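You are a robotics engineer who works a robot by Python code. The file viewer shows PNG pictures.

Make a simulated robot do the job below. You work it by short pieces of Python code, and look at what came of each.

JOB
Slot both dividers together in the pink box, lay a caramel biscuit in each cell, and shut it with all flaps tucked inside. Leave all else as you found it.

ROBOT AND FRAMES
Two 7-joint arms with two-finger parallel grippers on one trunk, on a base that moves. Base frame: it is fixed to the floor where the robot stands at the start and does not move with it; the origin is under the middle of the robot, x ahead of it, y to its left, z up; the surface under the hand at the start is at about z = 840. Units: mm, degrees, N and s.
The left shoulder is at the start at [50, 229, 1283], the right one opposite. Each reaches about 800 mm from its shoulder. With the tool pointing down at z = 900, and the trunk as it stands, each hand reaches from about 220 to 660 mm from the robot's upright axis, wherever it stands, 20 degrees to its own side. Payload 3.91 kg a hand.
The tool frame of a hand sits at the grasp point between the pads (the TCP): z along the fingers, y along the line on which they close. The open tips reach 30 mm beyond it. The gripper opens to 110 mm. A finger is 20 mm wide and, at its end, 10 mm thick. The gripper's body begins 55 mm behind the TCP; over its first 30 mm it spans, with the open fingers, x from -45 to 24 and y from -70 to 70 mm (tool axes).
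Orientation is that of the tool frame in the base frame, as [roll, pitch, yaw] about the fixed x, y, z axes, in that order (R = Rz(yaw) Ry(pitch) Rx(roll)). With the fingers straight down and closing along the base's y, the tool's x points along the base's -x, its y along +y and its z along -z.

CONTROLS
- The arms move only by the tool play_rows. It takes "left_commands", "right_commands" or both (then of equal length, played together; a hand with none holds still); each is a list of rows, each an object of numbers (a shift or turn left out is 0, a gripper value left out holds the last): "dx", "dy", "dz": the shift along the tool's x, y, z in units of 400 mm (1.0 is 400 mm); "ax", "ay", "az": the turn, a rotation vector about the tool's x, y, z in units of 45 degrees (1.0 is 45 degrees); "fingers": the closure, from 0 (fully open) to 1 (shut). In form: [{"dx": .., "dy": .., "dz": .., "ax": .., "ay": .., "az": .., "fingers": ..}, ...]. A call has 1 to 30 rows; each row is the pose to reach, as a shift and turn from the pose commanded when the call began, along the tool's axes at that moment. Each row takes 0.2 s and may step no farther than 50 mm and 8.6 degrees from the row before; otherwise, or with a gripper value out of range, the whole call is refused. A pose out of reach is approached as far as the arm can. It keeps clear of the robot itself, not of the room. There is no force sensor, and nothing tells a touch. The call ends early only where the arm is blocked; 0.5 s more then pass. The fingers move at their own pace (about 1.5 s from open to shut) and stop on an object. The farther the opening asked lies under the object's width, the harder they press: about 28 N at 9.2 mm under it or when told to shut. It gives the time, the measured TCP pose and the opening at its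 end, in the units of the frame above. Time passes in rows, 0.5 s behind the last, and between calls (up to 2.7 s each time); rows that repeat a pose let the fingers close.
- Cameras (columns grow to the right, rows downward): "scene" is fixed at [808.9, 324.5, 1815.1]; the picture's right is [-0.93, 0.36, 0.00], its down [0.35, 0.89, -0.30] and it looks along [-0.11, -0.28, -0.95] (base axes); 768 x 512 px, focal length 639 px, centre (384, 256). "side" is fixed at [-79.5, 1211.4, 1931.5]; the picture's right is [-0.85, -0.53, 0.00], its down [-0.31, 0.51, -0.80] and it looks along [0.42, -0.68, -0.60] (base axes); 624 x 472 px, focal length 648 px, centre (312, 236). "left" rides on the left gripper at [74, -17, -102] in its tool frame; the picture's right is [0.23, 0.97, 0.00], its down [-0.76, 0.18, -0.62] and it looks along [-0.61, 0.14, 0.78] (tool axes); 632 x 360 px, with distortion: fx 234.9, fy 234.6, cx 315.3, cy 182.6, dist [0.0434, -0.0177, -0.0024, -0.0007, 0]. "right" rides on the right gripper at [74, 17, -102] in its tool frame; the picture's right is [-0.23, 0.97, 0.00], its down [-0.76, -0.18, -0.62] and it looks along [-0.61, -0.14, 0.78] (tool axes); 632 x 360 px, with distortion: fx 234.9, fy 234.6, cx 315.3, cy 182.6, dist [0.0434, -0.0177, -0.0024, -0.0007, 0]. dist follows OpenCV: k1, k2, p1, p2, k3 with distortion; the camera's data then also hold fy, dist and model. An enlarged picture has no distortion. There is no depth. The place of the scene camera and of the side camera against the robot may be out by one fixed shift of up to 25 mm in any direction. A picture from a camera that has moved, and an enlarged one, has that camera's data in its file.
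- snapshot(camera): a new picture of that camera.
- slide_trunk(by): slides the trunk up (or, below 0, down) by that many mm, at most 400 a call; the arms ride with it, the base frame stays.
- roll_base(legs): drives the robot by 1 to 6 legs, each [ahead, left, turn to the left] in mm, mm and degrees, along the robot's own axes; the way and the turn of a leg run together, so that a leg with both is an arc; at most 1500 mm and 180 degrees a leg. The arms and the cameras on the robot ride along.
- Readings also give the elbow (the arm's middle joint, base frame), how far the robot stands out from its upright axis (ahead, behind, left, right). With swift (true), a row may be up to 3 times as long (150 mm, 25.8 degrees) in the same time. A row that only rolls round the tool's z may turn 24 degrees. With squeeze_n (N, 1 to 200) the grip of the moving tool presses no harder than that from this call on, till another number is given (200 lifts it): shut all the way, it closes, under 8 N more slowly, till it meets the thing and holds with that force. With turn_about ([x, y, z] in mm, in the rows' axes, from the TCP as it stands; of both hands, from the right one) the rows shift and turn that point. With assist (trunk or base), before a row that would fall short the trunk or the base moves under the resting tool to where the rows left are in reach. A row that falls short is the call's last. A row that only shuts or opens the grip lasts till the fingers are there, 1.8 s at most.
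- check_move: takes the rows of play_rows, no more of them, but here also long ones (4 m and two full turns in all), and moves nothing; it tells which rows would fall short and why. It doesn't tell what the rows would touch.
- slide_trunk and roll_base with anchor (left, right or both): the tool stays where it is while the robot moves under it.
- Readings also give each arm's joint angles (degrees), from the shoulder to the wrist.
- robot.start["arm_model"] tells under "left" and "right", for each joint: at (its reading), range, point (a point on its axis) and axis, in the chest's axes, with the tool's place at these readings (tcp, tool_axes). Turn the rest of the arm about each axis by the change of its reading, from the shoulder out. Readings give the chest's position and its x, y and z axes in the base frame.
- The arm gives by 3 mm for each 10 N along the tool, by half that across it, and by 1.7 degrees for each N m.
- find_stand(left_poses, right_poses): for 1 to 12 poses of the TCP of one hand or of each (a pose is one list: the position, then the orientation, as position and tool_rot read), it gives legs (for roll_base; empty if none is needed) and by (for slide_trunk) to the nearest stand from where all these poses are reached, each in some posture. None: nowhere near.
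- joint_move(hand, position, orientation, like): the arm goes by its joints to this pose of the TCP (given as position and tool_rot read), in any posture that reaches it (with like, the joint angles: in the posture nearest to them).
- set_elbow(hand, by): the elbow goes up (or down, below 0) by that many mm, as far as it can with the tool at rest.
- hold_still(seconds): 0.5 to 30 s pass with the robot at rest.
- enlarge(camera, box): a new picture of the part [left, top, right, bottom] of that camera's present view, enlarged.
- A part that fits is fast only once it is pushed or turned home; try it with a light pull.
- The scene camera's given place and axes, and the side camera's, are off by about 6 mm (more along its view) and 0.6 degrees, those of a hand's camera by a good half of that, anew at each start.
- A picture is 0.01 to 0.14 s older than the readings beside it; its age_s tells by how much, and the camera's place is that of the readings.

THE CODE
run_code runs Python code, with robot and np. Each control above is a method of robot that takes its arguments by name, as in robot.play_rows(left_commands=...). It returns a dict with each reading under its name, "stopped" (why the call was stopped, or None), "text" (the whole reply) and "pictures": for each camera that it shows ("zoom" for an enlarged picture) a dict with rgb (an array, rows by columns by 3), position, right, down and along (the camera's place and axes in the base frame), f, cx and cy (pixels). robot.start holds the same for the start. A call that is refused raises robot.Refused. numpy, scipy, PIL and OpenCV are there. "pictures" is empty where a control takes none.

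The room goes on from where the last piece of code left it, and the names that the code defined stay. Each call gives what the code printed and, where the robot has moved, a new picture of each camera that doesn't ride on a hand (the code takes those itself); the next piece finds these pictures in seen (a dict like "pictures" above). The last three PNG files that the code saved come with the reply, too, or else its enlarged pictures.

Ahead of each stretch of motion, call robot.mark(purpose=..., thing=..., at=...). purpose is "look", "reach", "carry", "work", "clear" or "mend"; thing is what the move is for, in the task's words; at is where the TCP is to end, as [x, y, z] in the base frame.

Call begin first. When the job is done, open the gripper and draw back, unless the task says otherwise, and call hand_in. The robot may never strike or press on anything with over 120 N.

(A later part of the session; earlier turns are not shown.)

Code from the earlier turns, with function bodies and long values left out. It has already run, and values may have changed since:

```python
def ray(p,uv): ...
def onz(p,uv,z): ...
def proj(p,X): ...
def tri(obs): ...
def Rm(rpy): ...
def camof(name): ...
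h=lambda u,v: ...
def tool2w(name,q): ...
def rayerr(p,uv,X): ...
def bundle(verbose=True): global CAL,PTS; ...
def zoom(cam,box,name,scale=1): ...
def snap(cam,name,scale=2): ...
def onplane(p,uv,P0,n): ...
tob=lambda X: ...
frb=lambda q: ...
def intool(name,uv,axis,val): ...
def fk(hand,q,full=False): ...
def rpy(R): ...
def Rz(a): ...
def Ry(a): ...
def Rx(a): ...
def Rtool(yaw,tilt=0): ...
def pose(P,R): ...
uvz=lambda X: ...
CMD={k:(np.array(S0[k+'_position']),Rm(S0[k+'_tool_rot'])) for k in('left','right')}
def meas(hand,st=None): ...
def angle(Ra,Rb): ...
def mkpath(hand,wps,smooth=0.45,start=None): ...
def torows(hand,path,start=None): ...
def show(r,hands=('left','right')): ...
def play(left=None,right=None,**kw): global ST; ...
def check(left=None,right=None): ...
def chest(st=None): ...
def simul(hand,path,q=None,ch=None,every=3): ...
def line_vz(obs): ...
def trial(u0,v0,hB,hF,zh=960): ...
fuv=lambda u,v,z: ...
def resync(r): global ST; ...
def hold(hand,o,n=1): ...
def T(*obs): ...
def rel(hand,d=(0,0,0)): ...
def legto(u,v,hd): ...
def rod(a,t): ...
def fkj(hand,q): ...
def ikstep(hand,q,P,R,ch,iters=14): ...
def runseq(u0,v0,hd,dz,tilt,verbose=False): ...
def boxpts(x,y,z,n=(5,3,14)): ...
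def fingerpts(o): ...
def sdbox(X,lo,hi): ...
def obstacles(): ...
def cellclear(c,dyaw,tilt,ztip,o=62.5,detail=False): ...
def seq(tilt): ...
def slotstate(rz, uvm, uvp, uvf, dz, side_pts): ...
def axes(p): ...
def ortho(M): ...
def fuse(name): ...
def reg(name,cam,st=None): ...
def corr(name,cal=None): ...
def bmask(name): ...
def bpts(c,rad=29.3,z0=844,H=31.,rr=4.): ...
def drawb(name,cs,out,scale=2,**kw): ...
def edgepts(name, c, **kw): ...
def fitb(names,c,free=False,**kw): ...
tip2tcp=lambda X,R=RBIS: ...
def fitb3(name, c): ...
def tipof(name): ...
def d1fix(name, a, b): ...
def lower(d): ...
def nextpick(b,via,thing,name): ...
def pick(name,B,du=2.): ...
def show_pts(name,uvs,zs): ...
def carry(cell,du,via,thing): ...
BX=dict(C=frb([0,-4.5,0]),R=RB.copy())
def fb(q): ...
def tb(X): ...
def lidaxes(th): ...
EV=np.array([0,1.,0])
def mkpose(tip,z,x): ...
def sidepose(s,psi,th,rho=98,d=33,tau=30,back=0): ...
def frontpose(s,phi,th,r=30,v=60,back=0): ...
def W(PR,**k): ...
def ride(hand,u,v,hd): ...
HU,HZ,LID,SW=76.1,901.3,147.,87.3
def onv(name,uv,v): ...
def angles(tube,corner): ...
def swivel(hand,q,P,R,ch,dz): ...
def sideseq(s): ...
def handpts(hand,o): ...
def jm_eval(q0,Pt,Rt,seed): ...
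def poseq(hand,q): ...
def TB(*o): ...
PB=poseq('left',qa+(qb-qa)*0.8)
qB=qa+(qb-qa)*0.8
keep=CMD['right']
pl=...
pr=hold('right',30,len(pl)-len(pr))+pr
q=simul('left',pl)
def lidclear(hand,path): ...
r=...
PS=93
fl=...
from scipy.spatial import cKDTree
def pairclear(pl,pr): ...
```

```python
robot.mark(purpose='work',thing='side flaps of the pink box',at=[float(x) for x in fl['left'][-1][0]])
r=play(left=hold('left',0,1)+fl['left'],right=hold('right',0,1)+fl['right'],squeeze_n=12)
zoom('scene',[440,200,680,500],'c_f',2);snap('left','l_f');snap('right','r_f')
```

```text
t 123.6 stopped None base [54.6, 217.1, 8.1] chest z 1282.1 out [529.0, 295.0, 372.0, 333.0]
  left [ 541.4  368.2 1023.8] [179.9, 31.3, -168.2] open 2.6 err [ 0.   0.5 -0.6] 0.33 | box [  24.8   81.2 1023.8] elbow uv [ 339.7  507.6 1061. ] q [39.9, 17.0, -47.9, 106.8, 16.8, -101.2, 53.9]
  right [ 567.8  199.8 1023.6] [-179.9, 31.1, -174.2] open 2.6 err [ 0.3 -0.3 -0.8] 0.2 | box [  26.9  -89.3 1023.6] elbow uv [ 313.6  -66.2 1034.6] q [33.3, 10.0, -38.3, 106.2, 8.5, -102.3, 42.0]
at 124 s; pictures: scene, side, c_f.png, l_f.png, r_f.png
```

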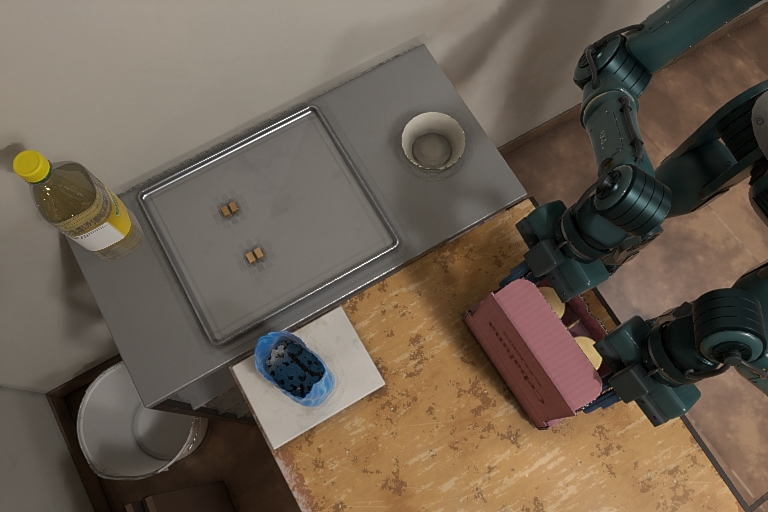

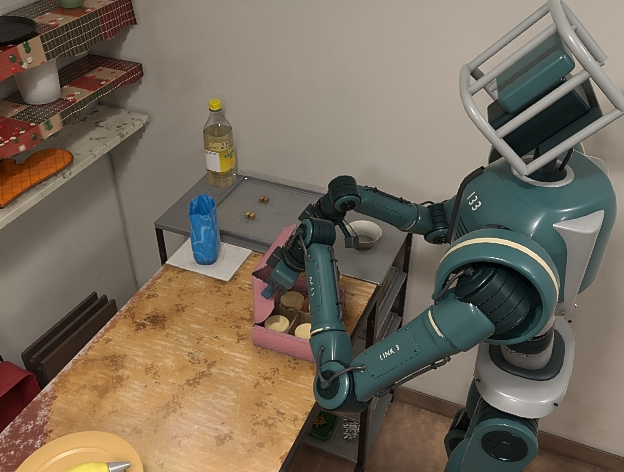

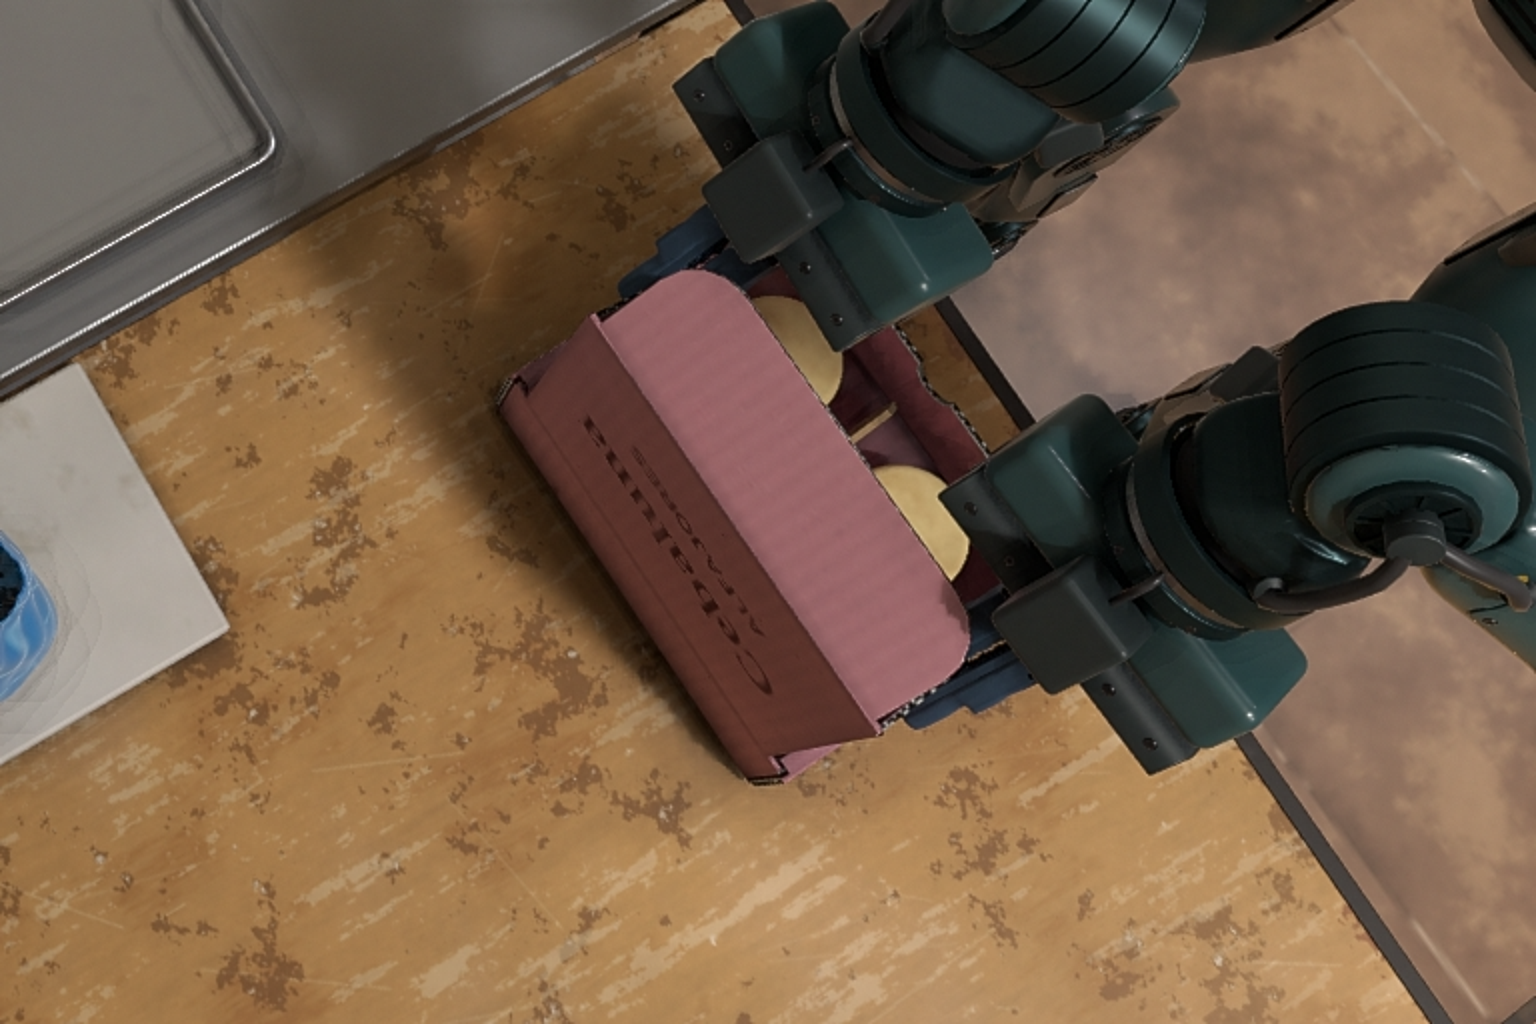

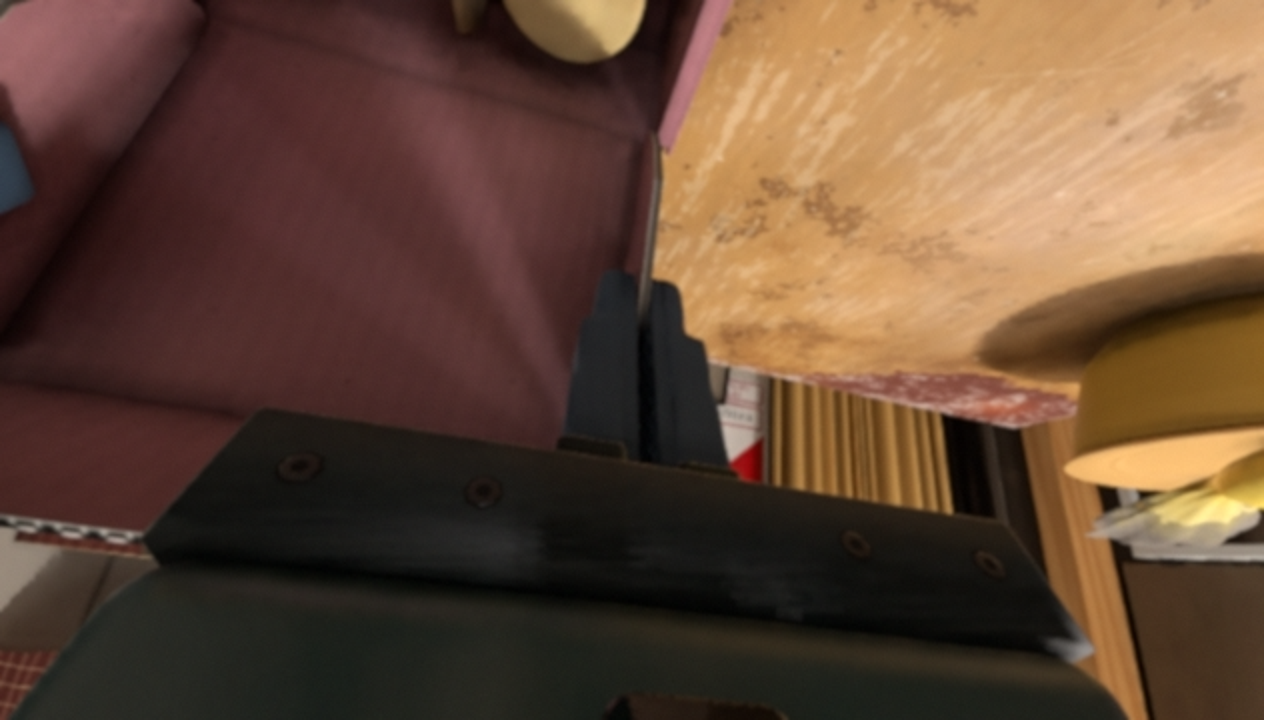

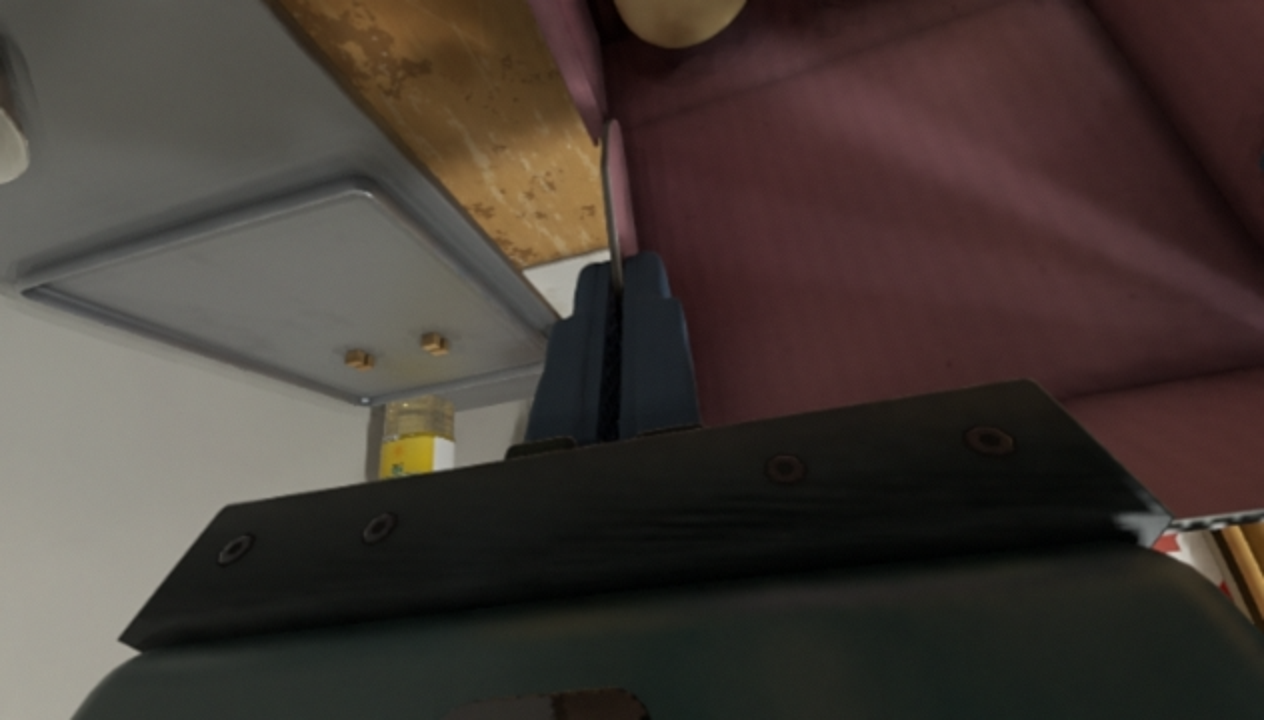

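```python
zoom('side',[236,240,336,372],'s_f2',2)
zoom('left',[270,0,400,150],'l_f2',2)
zoom('right',[240,0,370,150],'r_f2',2)
```

```text
at 124 s; pictures: s_f2.png, l_f2.png, r_f2.png
```

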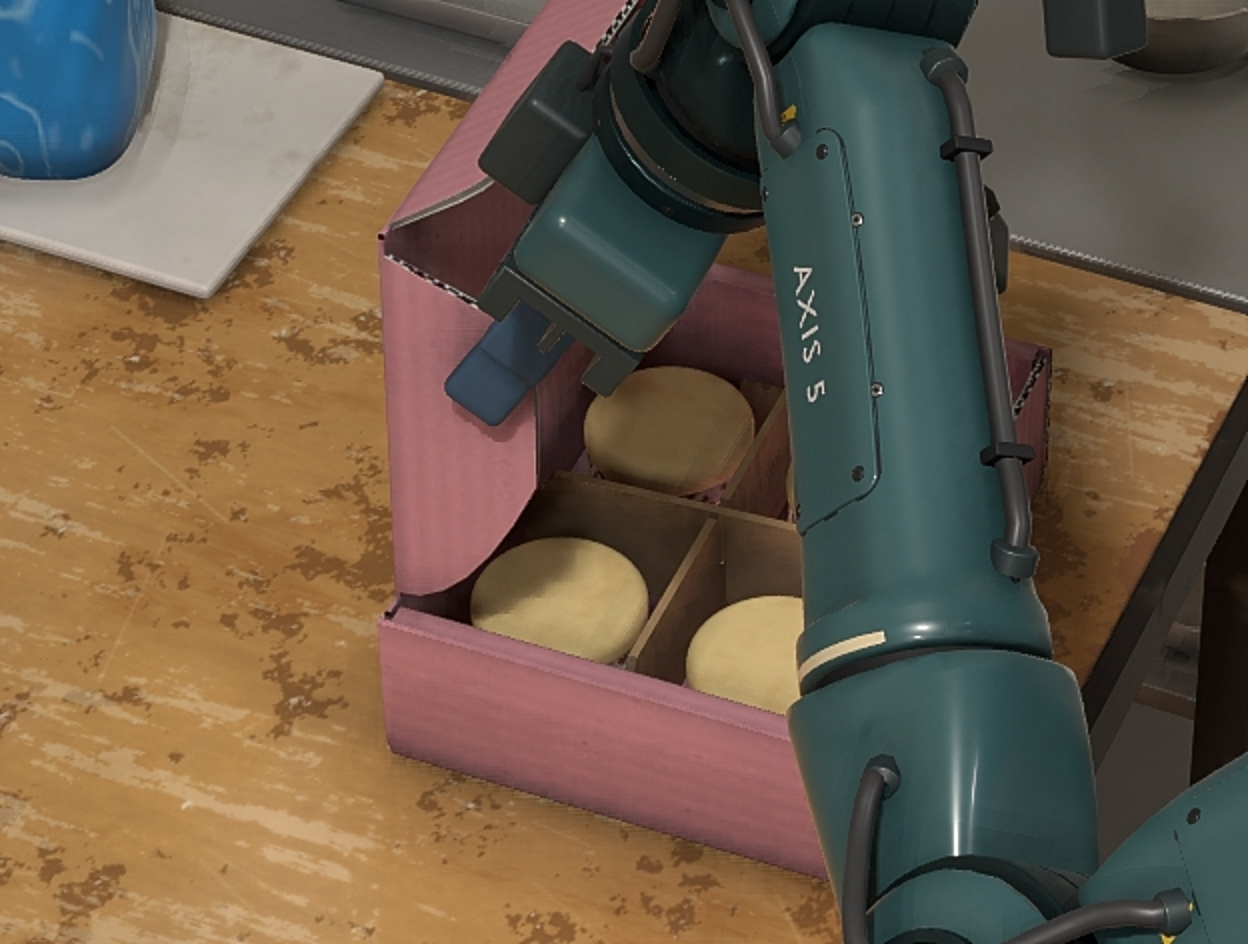

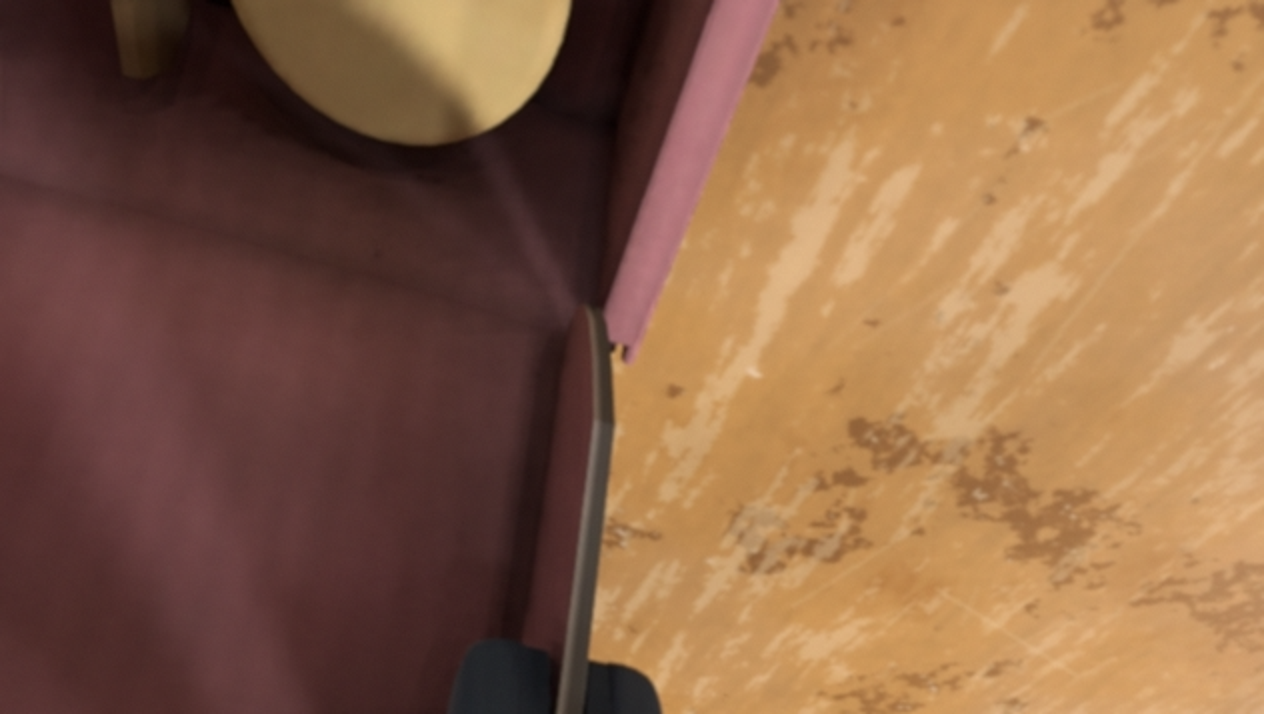

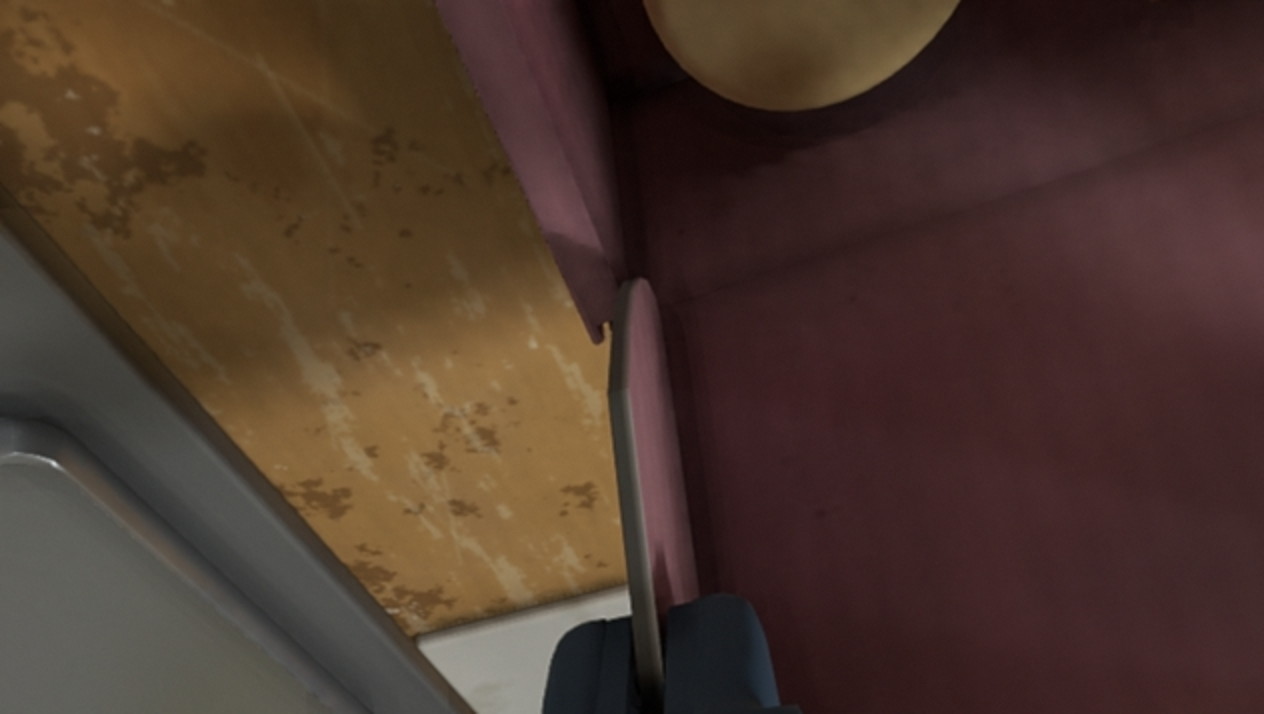

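```python
TH=35
lo={hn:mkpath(hn,[W(sidepose(s,PS,a),w=(6 if a>58 else 3.5),o=0) for a in np.linspace(89,TH,13)[1:]]) for hn,s in(('left',1),('right',-1))}
print(len(lo['left']),pairclear(lo['left'],lo['right']))
for hn in lo: simul(hn,lo[hn],every=7)
rr=check(lo['left'],lo['right'])
if 'every row is in reach' in rr['text']:
    robot.mark(purpose='work',thing='lid of the pink box',at=[float(x) for x in lo['left'][-1][0]])
    r=play(left=lo['left'],right=lo['right'],squeeze_n=12)
    zoom('scene',[440,220,680,470],'c_l',2);zoom('side',[236,260,360,372],'s_l',2);snap('right','r_l');snap('left','l_l')
```

```text
14 [52, 52, 52, 52, 52, 52, 52, 52, 52, 52, 52, 52, 52, 52]
0 tcp uv [ 583.6  286.6 1022.2] q [  39.   18.  -49.  108.   15. -100.   55.] err 0.0 elbow uv [ 334.  512. 1057.]
7 tcp uv [525.6 285.9 971.4] q [ 21.  28. -67. 117. -34. -78.  78.] err 0.0 elbow uv [ 246.  560. 1021.]
13 tcp uv [509.3 285.7 933.1] q [ 16.  27. -74. 103. -64. -73.  99.] err 0.0 elbow uv [ 220.  556. 1010.]
0 tcp uv [ 585.5  117.  1022.2] q [  32.   11.  -39.  108.    7. -101.   43.] err 0.0 elbow uv [ 309.  -73. 1029.]
7 tcp uv [527.5 116.4 971.4] q [ 10.  23. -54. 117. -37. -69.  67.] err 0.0 elbow uv [ 195. -132.  997.]
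13 tcp uv [511.3 116.2 933.1] q [  4.  24. -59. 104. -71. -60.  95.] err 0.0 elbow uv [ 165. -134.  993.]
every row is in reach
t 126.7 stopped None base [54.6, 217.1, 8.1] chest z 1283.1 out [457.0, 295.0, 415.0, 404.0]
  left [464.  356.2 935.8] [-152.7, 84.9, -142.4] open 2.6 err [0.7 0.7 2.7] 0.54 | box [-53.5  80.3 935.8] elbow uv [ 219.2  554.7 1010. ] q [15.4, 27.0, -73.8, 103.3, -65.2, -73.0, 99.4]
  right [489.9 187.6 932.3] [154.6, 84.7, 162.2] open 2.6 err [ 0.5 -0.4 -0.8] 0.48 | box [-51.9 -90.2 932.3] elbow uv [ 164.4 -134.8  991.4] q [3.6, 23.5, -58.5, 103.6, -72.0, -59.0, 95.0]
at 127 s; pictures: scene, side, s_l.png, r_l.png, l_l.png
```

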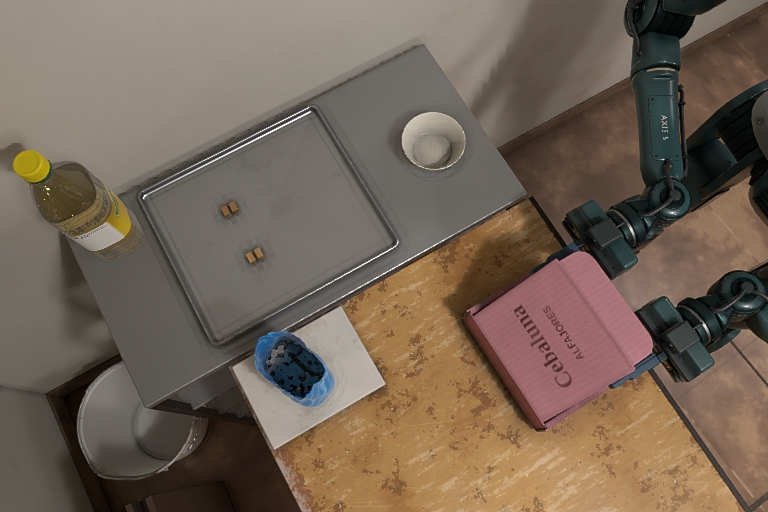

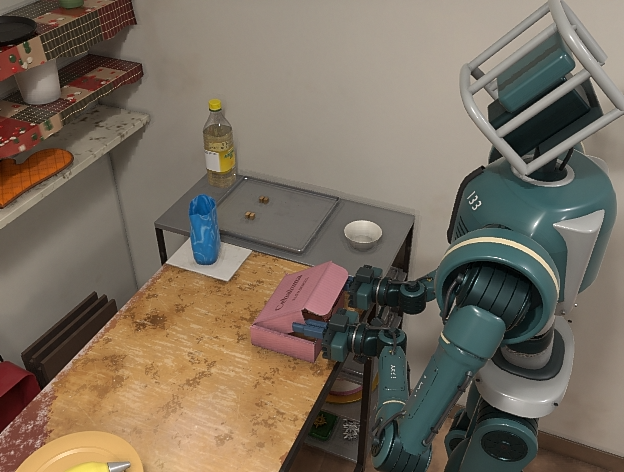

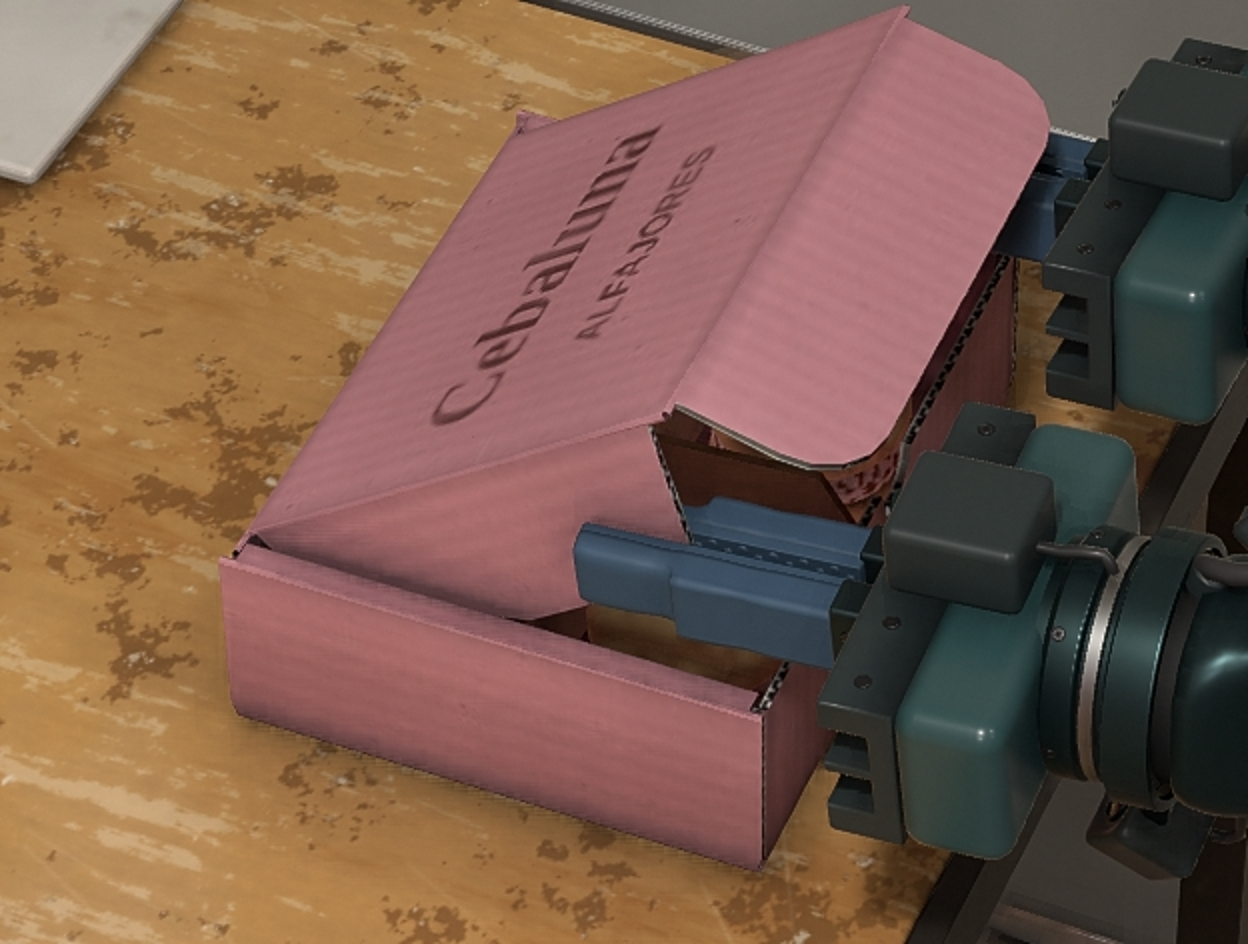

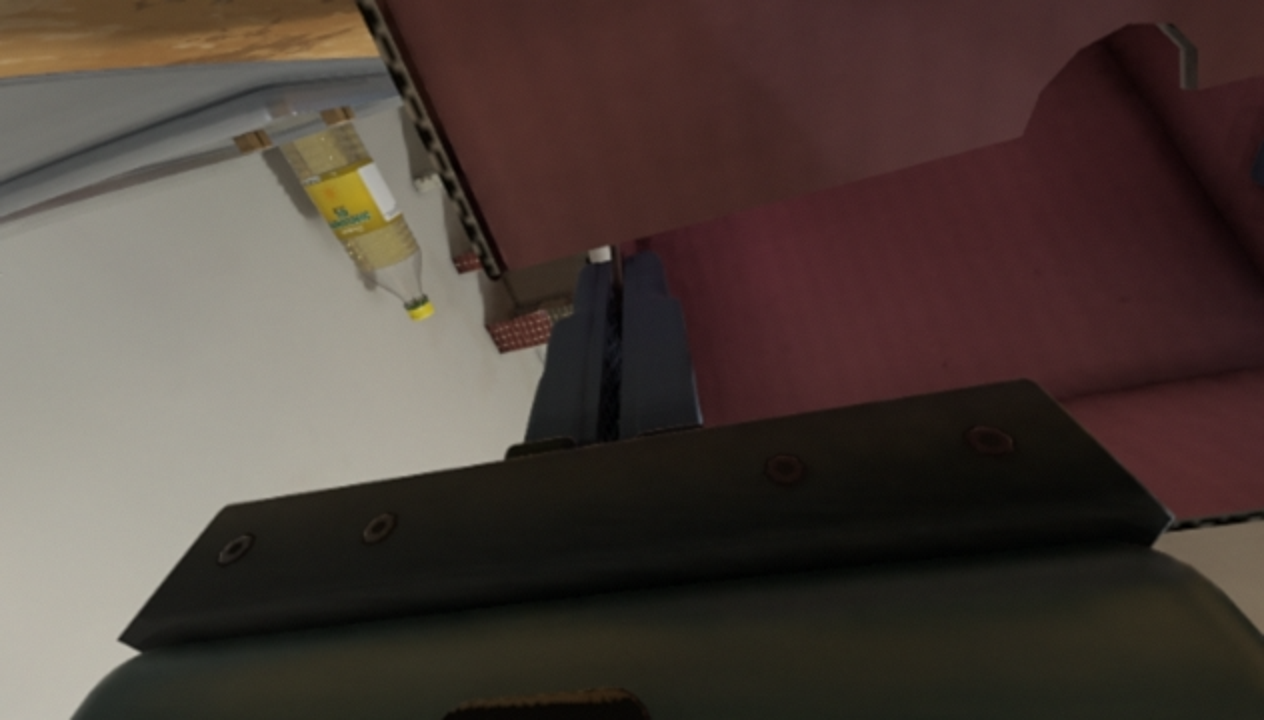

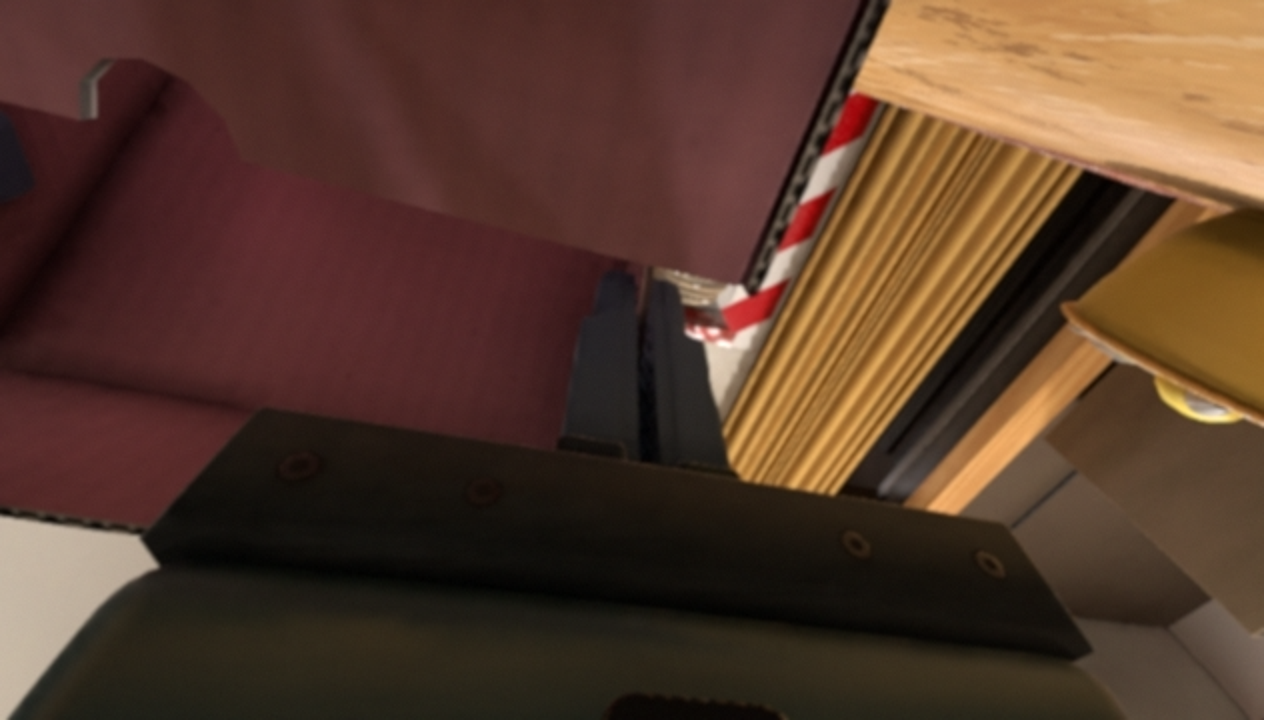

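```python
zoom('scene',[450,230,670,450],'c_l',2)
zoom('scene',[455,260,555,340],'c_l2',2)
zoom('scene',[520,370,640,440],'c_l3',2)
print(TB(('s_l',h(667,413)),('s_l',h(667,413))) if False else '')
for nm,uv,v in(('front-left rim',(762,711),99),('back-left rim',(220,557),99),('front-left foot',(762,868),99),('back-left foot',(234,714),99)):print(nm,onv('s_l',uv,v))
angles(onv('s_l',(667,414),87.4),onv('s_l',(836,467),76.3))
```

```text
front-left rim [-77.3  99.  905.9]
back-left rim [ 78.4  99.  901.4]
front-left foot [-77.5  99.  847.2]
back-left foot [ 77.9  99.  842.1]
tube [-46.4  87.4 988.3] corner [-87.8  76.3 975.6] lid 35.4 len 150.3 flap fold 52.5 len 43.2
at 127 s; pictures: c_l.png, c_l2.png, c_l3.png
```

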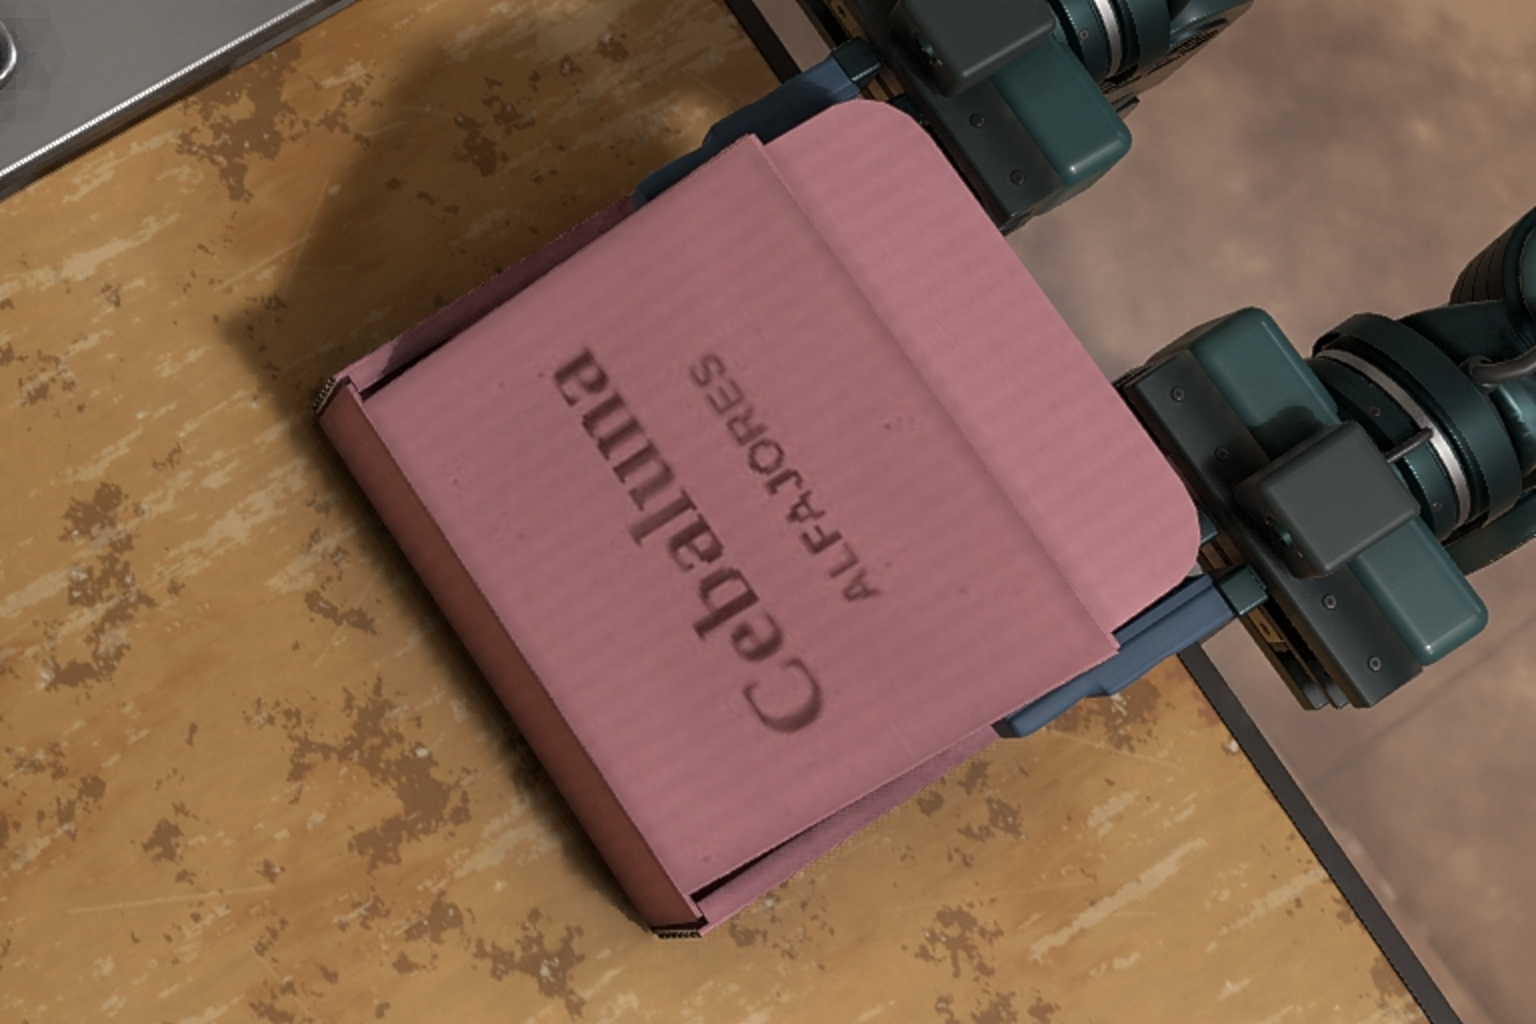

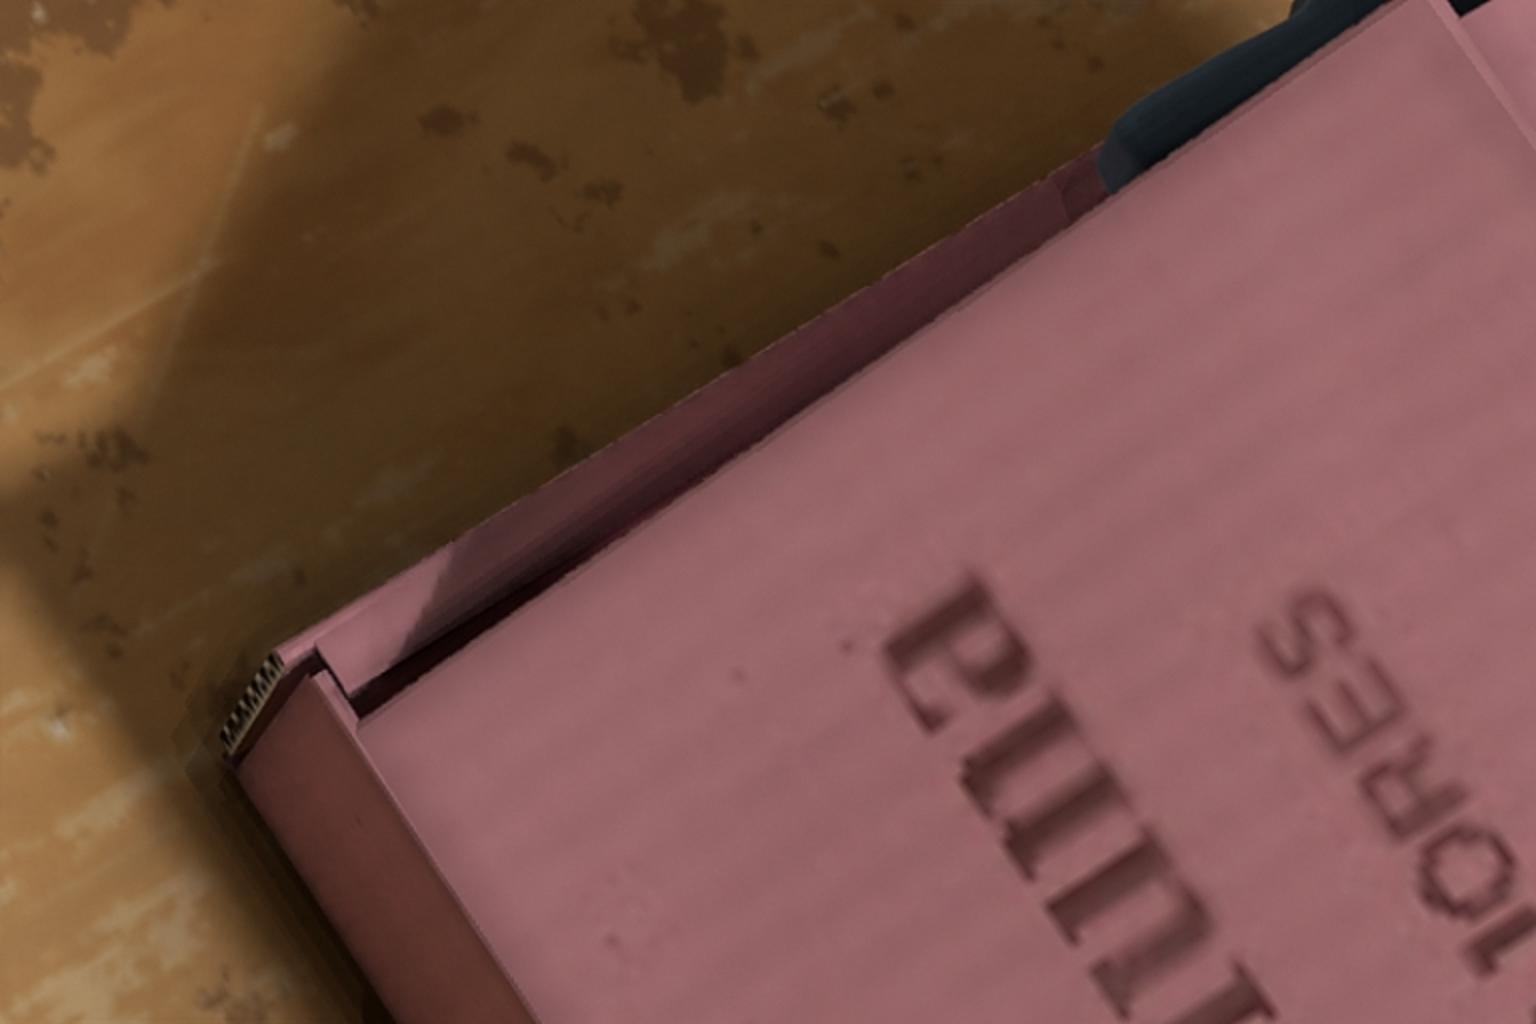

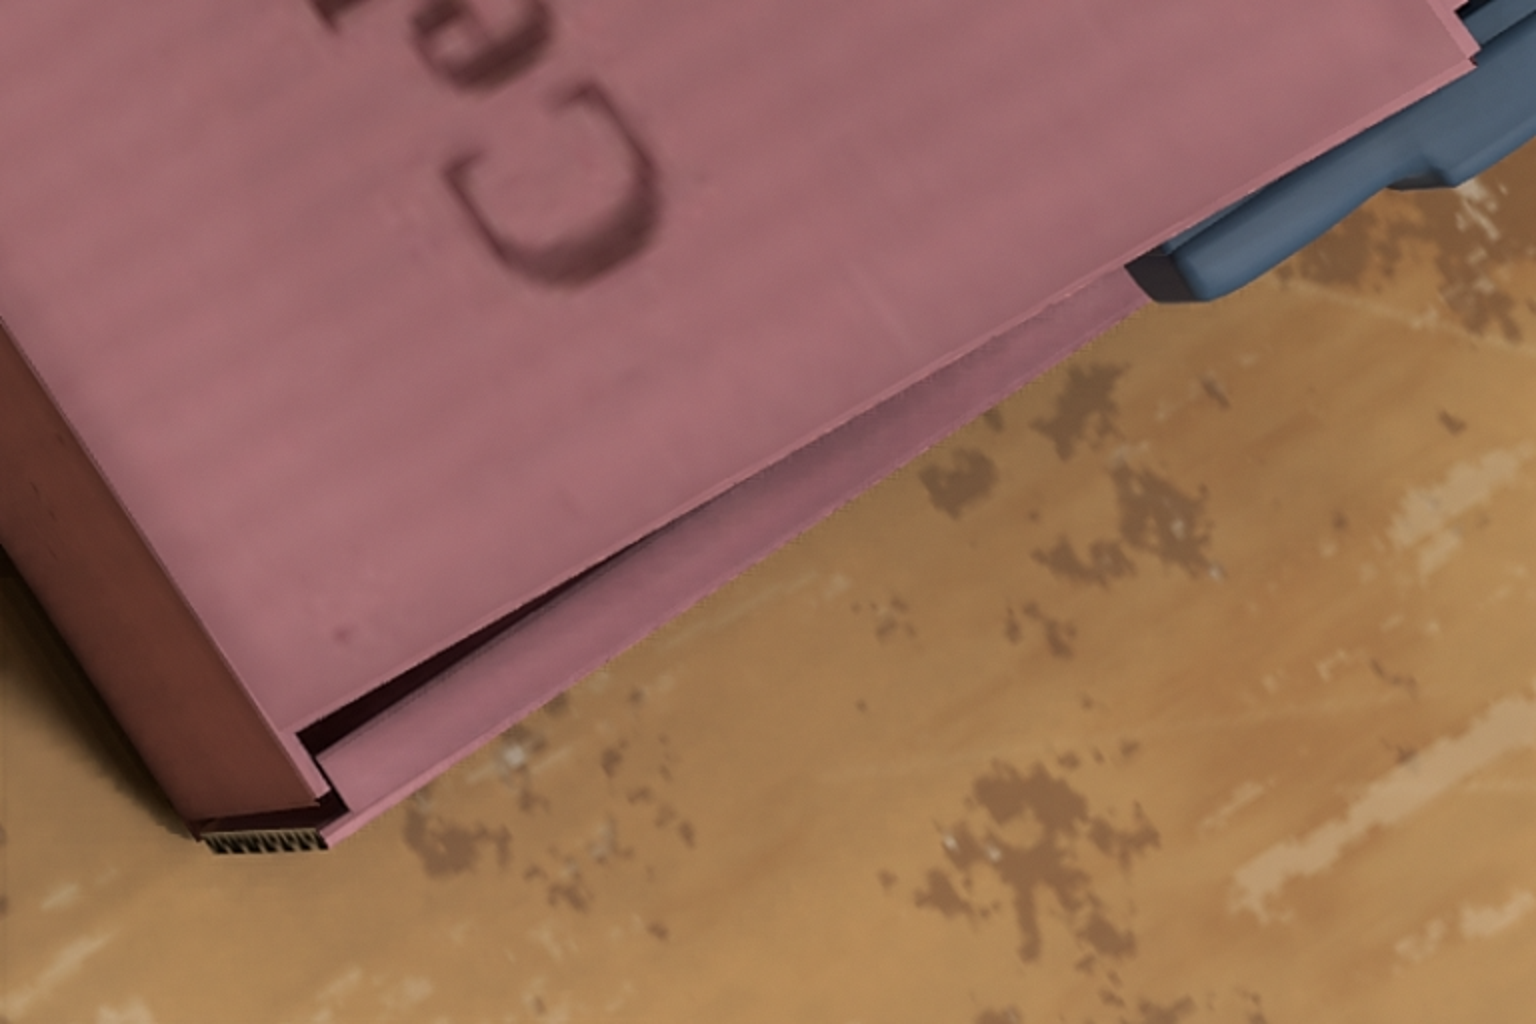

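```python
print('back-left rim',TB(('s_l',h(220,557)),('c_l3',h(330,845))))
print('back-right rim',TB(('s_l',h(519,112)),('c_l2',h(280,655))))
print('tube L',TB(('s_l',h(667,414)),('c_l3',h(1474,58))))
print('tube R',TB(('s_l',h(905,8)),('c_l',h(752,136))))
for z in(899.5,905):
  print(z,'left outer edge',[tb(onz(corr('c_l3'),h(*p),z)).round(1) for p in[(330,845),(800,545),(1150,303)]])
  print(z,'right outer edge',[tb(onz(corr('c_l2'),h(*p),z)).round(1) for p in[(280,655),(700,388),(1100,145)]])
print('front-left rim',TB(('s_l',h(762,711)),('l_l',h(755,292))))
print('notch left',TB(('l_l',h(243,160)),('r_l',h(1190,88))),TB(('l_l',h(90,118)),('r_l',h(1023,138))))
zoom('side',[296,330,336,372],'s_l4',2)
```

```text
back-left rim (array([ 79. ,  98. , 900.3]), array([0., 0.]))
back-right rim (array([ 81.7, -99.4, 900.8]), array([0.1, 0.1]))
tube L (array([-45. ,  84.8, 985.4]), array([0.2, 0.2]))
tube R (array([-42.2, -88.1, 987.1]), array([0.2, 0.2]))
899.5 left outer edge [array([ 78.8,  98.1, 899.5]), array([ 16.4,  98.2, 899.5]), array([-32.1,  96.7, 899.5])]
899.5 right outer edge [array([ 81.3, -99.6, 899.5]), array([  22.7, -101.3,  899.5]), array([ -33.4, -101.9,  899.5])]
905 left outer edge [array([ 80. ,  97.5, 905. ]), array([ 18. ,  97.7, 905. ]), array([-30.1,  96.1, 905. ])]
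905 right outer edge [array([ 82.6, -99. , 905. ]), array([  24.3, -100.7,  905. ]), array([ -31.5, -101.2,  905. ])]
front-left rim (array([-76. ,  96.3, 901.3]), array([1.1, 1.1]))
notch left (array([-73.5,   9.2, 900.7]), array([0.5, 0.5])) (array([-72.8, -12. , 901.1]), array([0.2, 0.2]))
at 127 s; pictures: s_l4.png
```

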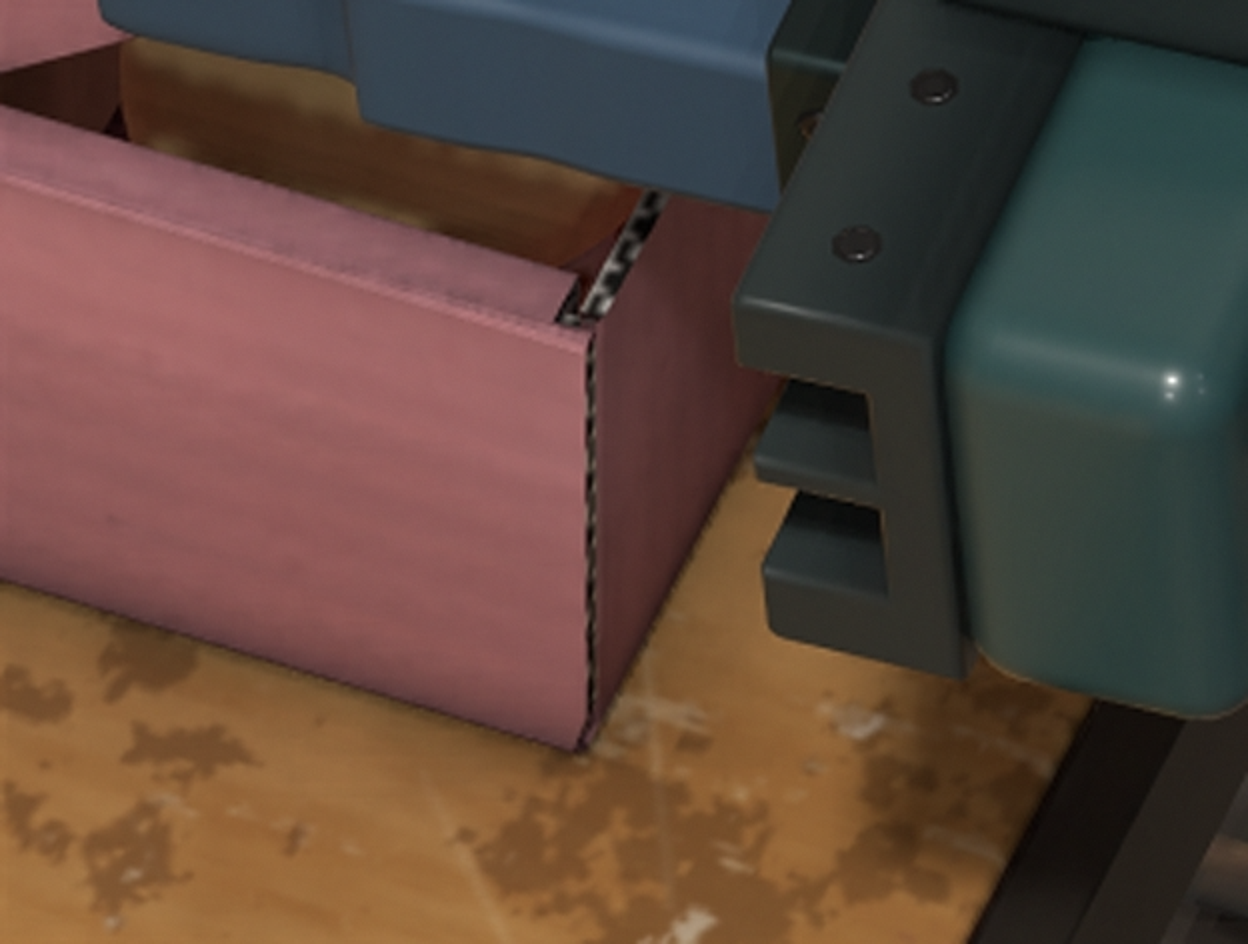

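```python
print(BX)
BX_old=dict(BX)
def shiftBX(du,dv,dyaw):
    BX['C']=fb([du,dv,0]);BX['R']=Rz(dyaw)@BX['R']
shiftBX(2.8,-2.0,0.9)
def tippose(tip,tilt):
    t=np.radians(tilt);return mkpose(np.array(tip,float),np.array([np.sin(t),0,-np.cos(t)]),np.array([-np.cos(t),0,-np.sin(t)]))
def presspose(th,rho=125,v=-45,tilt=22,gap=0):
    e,n=lidaxes(th);t=np.radians(tilt);z=np.array([np.sin(t),0,-np.cos(t)]);x=np.array([-np.cos(t),0,-np.sin(t)])
    C=np.array([HU,v,HZ])+rho*e-(1.5+gap)*n
    return mkpose(C-2*n-8*x+2*z,z,x)
def pushpose(th,phi,r=40,v=30,tilt=86,gap=0):
    e,n=lidaxes(th);p=np.radians(phi);g=e*np.cos(p)+n*np.sin(p);m=-e*np.sin(p)+n*np.cos(p)
    t=np.radians(tilt);z=np.array([np.sin(t),0,-np.cos(t)]);x=np.array([-np.cos(t),0,-np.sin(t)])
    C=np.array([HU,v,HZ])+LID*e+r*g-(1.5+gap)*m
    return mkpose(C-2*m-8*x+2*z,z,x)
def lidpts(th,phi,psi=90):
    e,n=lidaxes(th);p=np.radians(phi);g=e*np.cos(p)+n*np.sin(p);H=np.array([HU,0,HZ]);o=[]
    for a in np.arange(0,LID+1,2):
        for v in np.arange(-87,88,2):o.append(H+a*e+v*EV)
    for a in np.arange(0,52,2):
        for v in np.arange(-82,83,2):o.append(H+LID*e+a*g+v*EV)
    for a in np.arange(40,141,2):
        for d in np.arange(0,49,2):
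            if a<=140-17*d/48:o+=[H+a*e+d*n+SW*EV,H+a*e+d*n-SW*EV]
    return cKDTree(np.array(o))
def tipb(hand): P,R=CMD[hand];return tb(P+30*R[:,2])
print(tipb('left'),tipb('right'))
Pr,Rr=CMD['right']
w_out=[dict(P=Pr-Rr[:,2]*42,o=22,v=18),W(tippose((-100,-104,948),80),o=14,v=25),W(tippose((-104,-100,1000),52),o=0,v=30),W(tippose((-58,-62,1012),30),v=30),W(presspose(35,gap=14),v=25),W(presspose(35,gap=1),v=8)]
pr=mkpath('right',w_out);pr=[(P,R,22 if i<3 else o) for i,(P,R,o) in enumerate(pr)]
tr=lidpts(35,52)
def clr(hand,path,tr): return [round(tr.query(tb(handpts(hand,o)@R.T+P))[0].min()-1.5) for P,R,o in path]
def tabclr(hand,path): return min(round(min(sdbox(tb(handpts(hand,o)@R.T+P),[-133,-600,0],[500,900,842]).min(),sdbox(tb(handpts(hand,o)@R.T+P),[-77,-99,841],[77,99,899.5]).min())) for P,R,o in path)
print(len(pr),clr('right',pr,tr),tabclr('right',pr),min(pairclear(hold('left',3,len(pr)),pr)))
qr=simul('right',pr)
check(right=pr)
```

```text
{'C': array([528.7, 279.9,   0. ]), 'R': array([[ 1. , -0.2,  0. ],
       [ 0.2,  1. ,  0. ],
       [ 0. ,  0. ,  1. ]])}
[-24.5  88.  930.5] [-27.2 -83.2 930.5]
17 [4, 4, 18, 17, 17, 17, 22, 27, 29, 26, 26, 25, 14, 12, 11, 4, 1] 21 53
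0 tcp uv [504.7 116.3 933.7] q [  3.  24. -59. 105. -72. -60.  95.] err 0.1 elbow uv [ 159. -134.  993.]
3 tcp uv [455.3 105.1 944.6] q [ -3.  29. -60. 114. -72. -63.  91.] err 0.0 elbow uv [ 128. -160. 1004.]
6 tcp uv [440.3  94.2 987. ] q [ -2.  32. -56. 133. -43. -72.  65.] err 0.0 elbow uv [ 135. -175. 1011.]
9 tcp uv [ 459.8  109.9 1025.2] q [  11.   19.  -46.  137.  -12. -100.   44.] err 0.0 elbow uv [ 203. -109.  992.]
12 tcp uv [ 514.8  142.6 1029.8] q [  11.  -13.  -25.  120.  -19. -105.   14.] err 13.8 elbow uv [208.  54. 991.]
15 tcp uv [ 542.2  153.9 1008. ] q [  16.  -13.  -24.  109.  -14. -105.   17.] err 13.0 elbow uv [ 238.   53. 1000.]
16 tcp uv [ 540.5  153.9 1005.6] q [  16.  -13.  -24.  109.  -14. -105.   17.] err 12.1 elbow uv [ 236.   53. 1000.]
every row is in reach
at 127 s; pictures: scene, side
```

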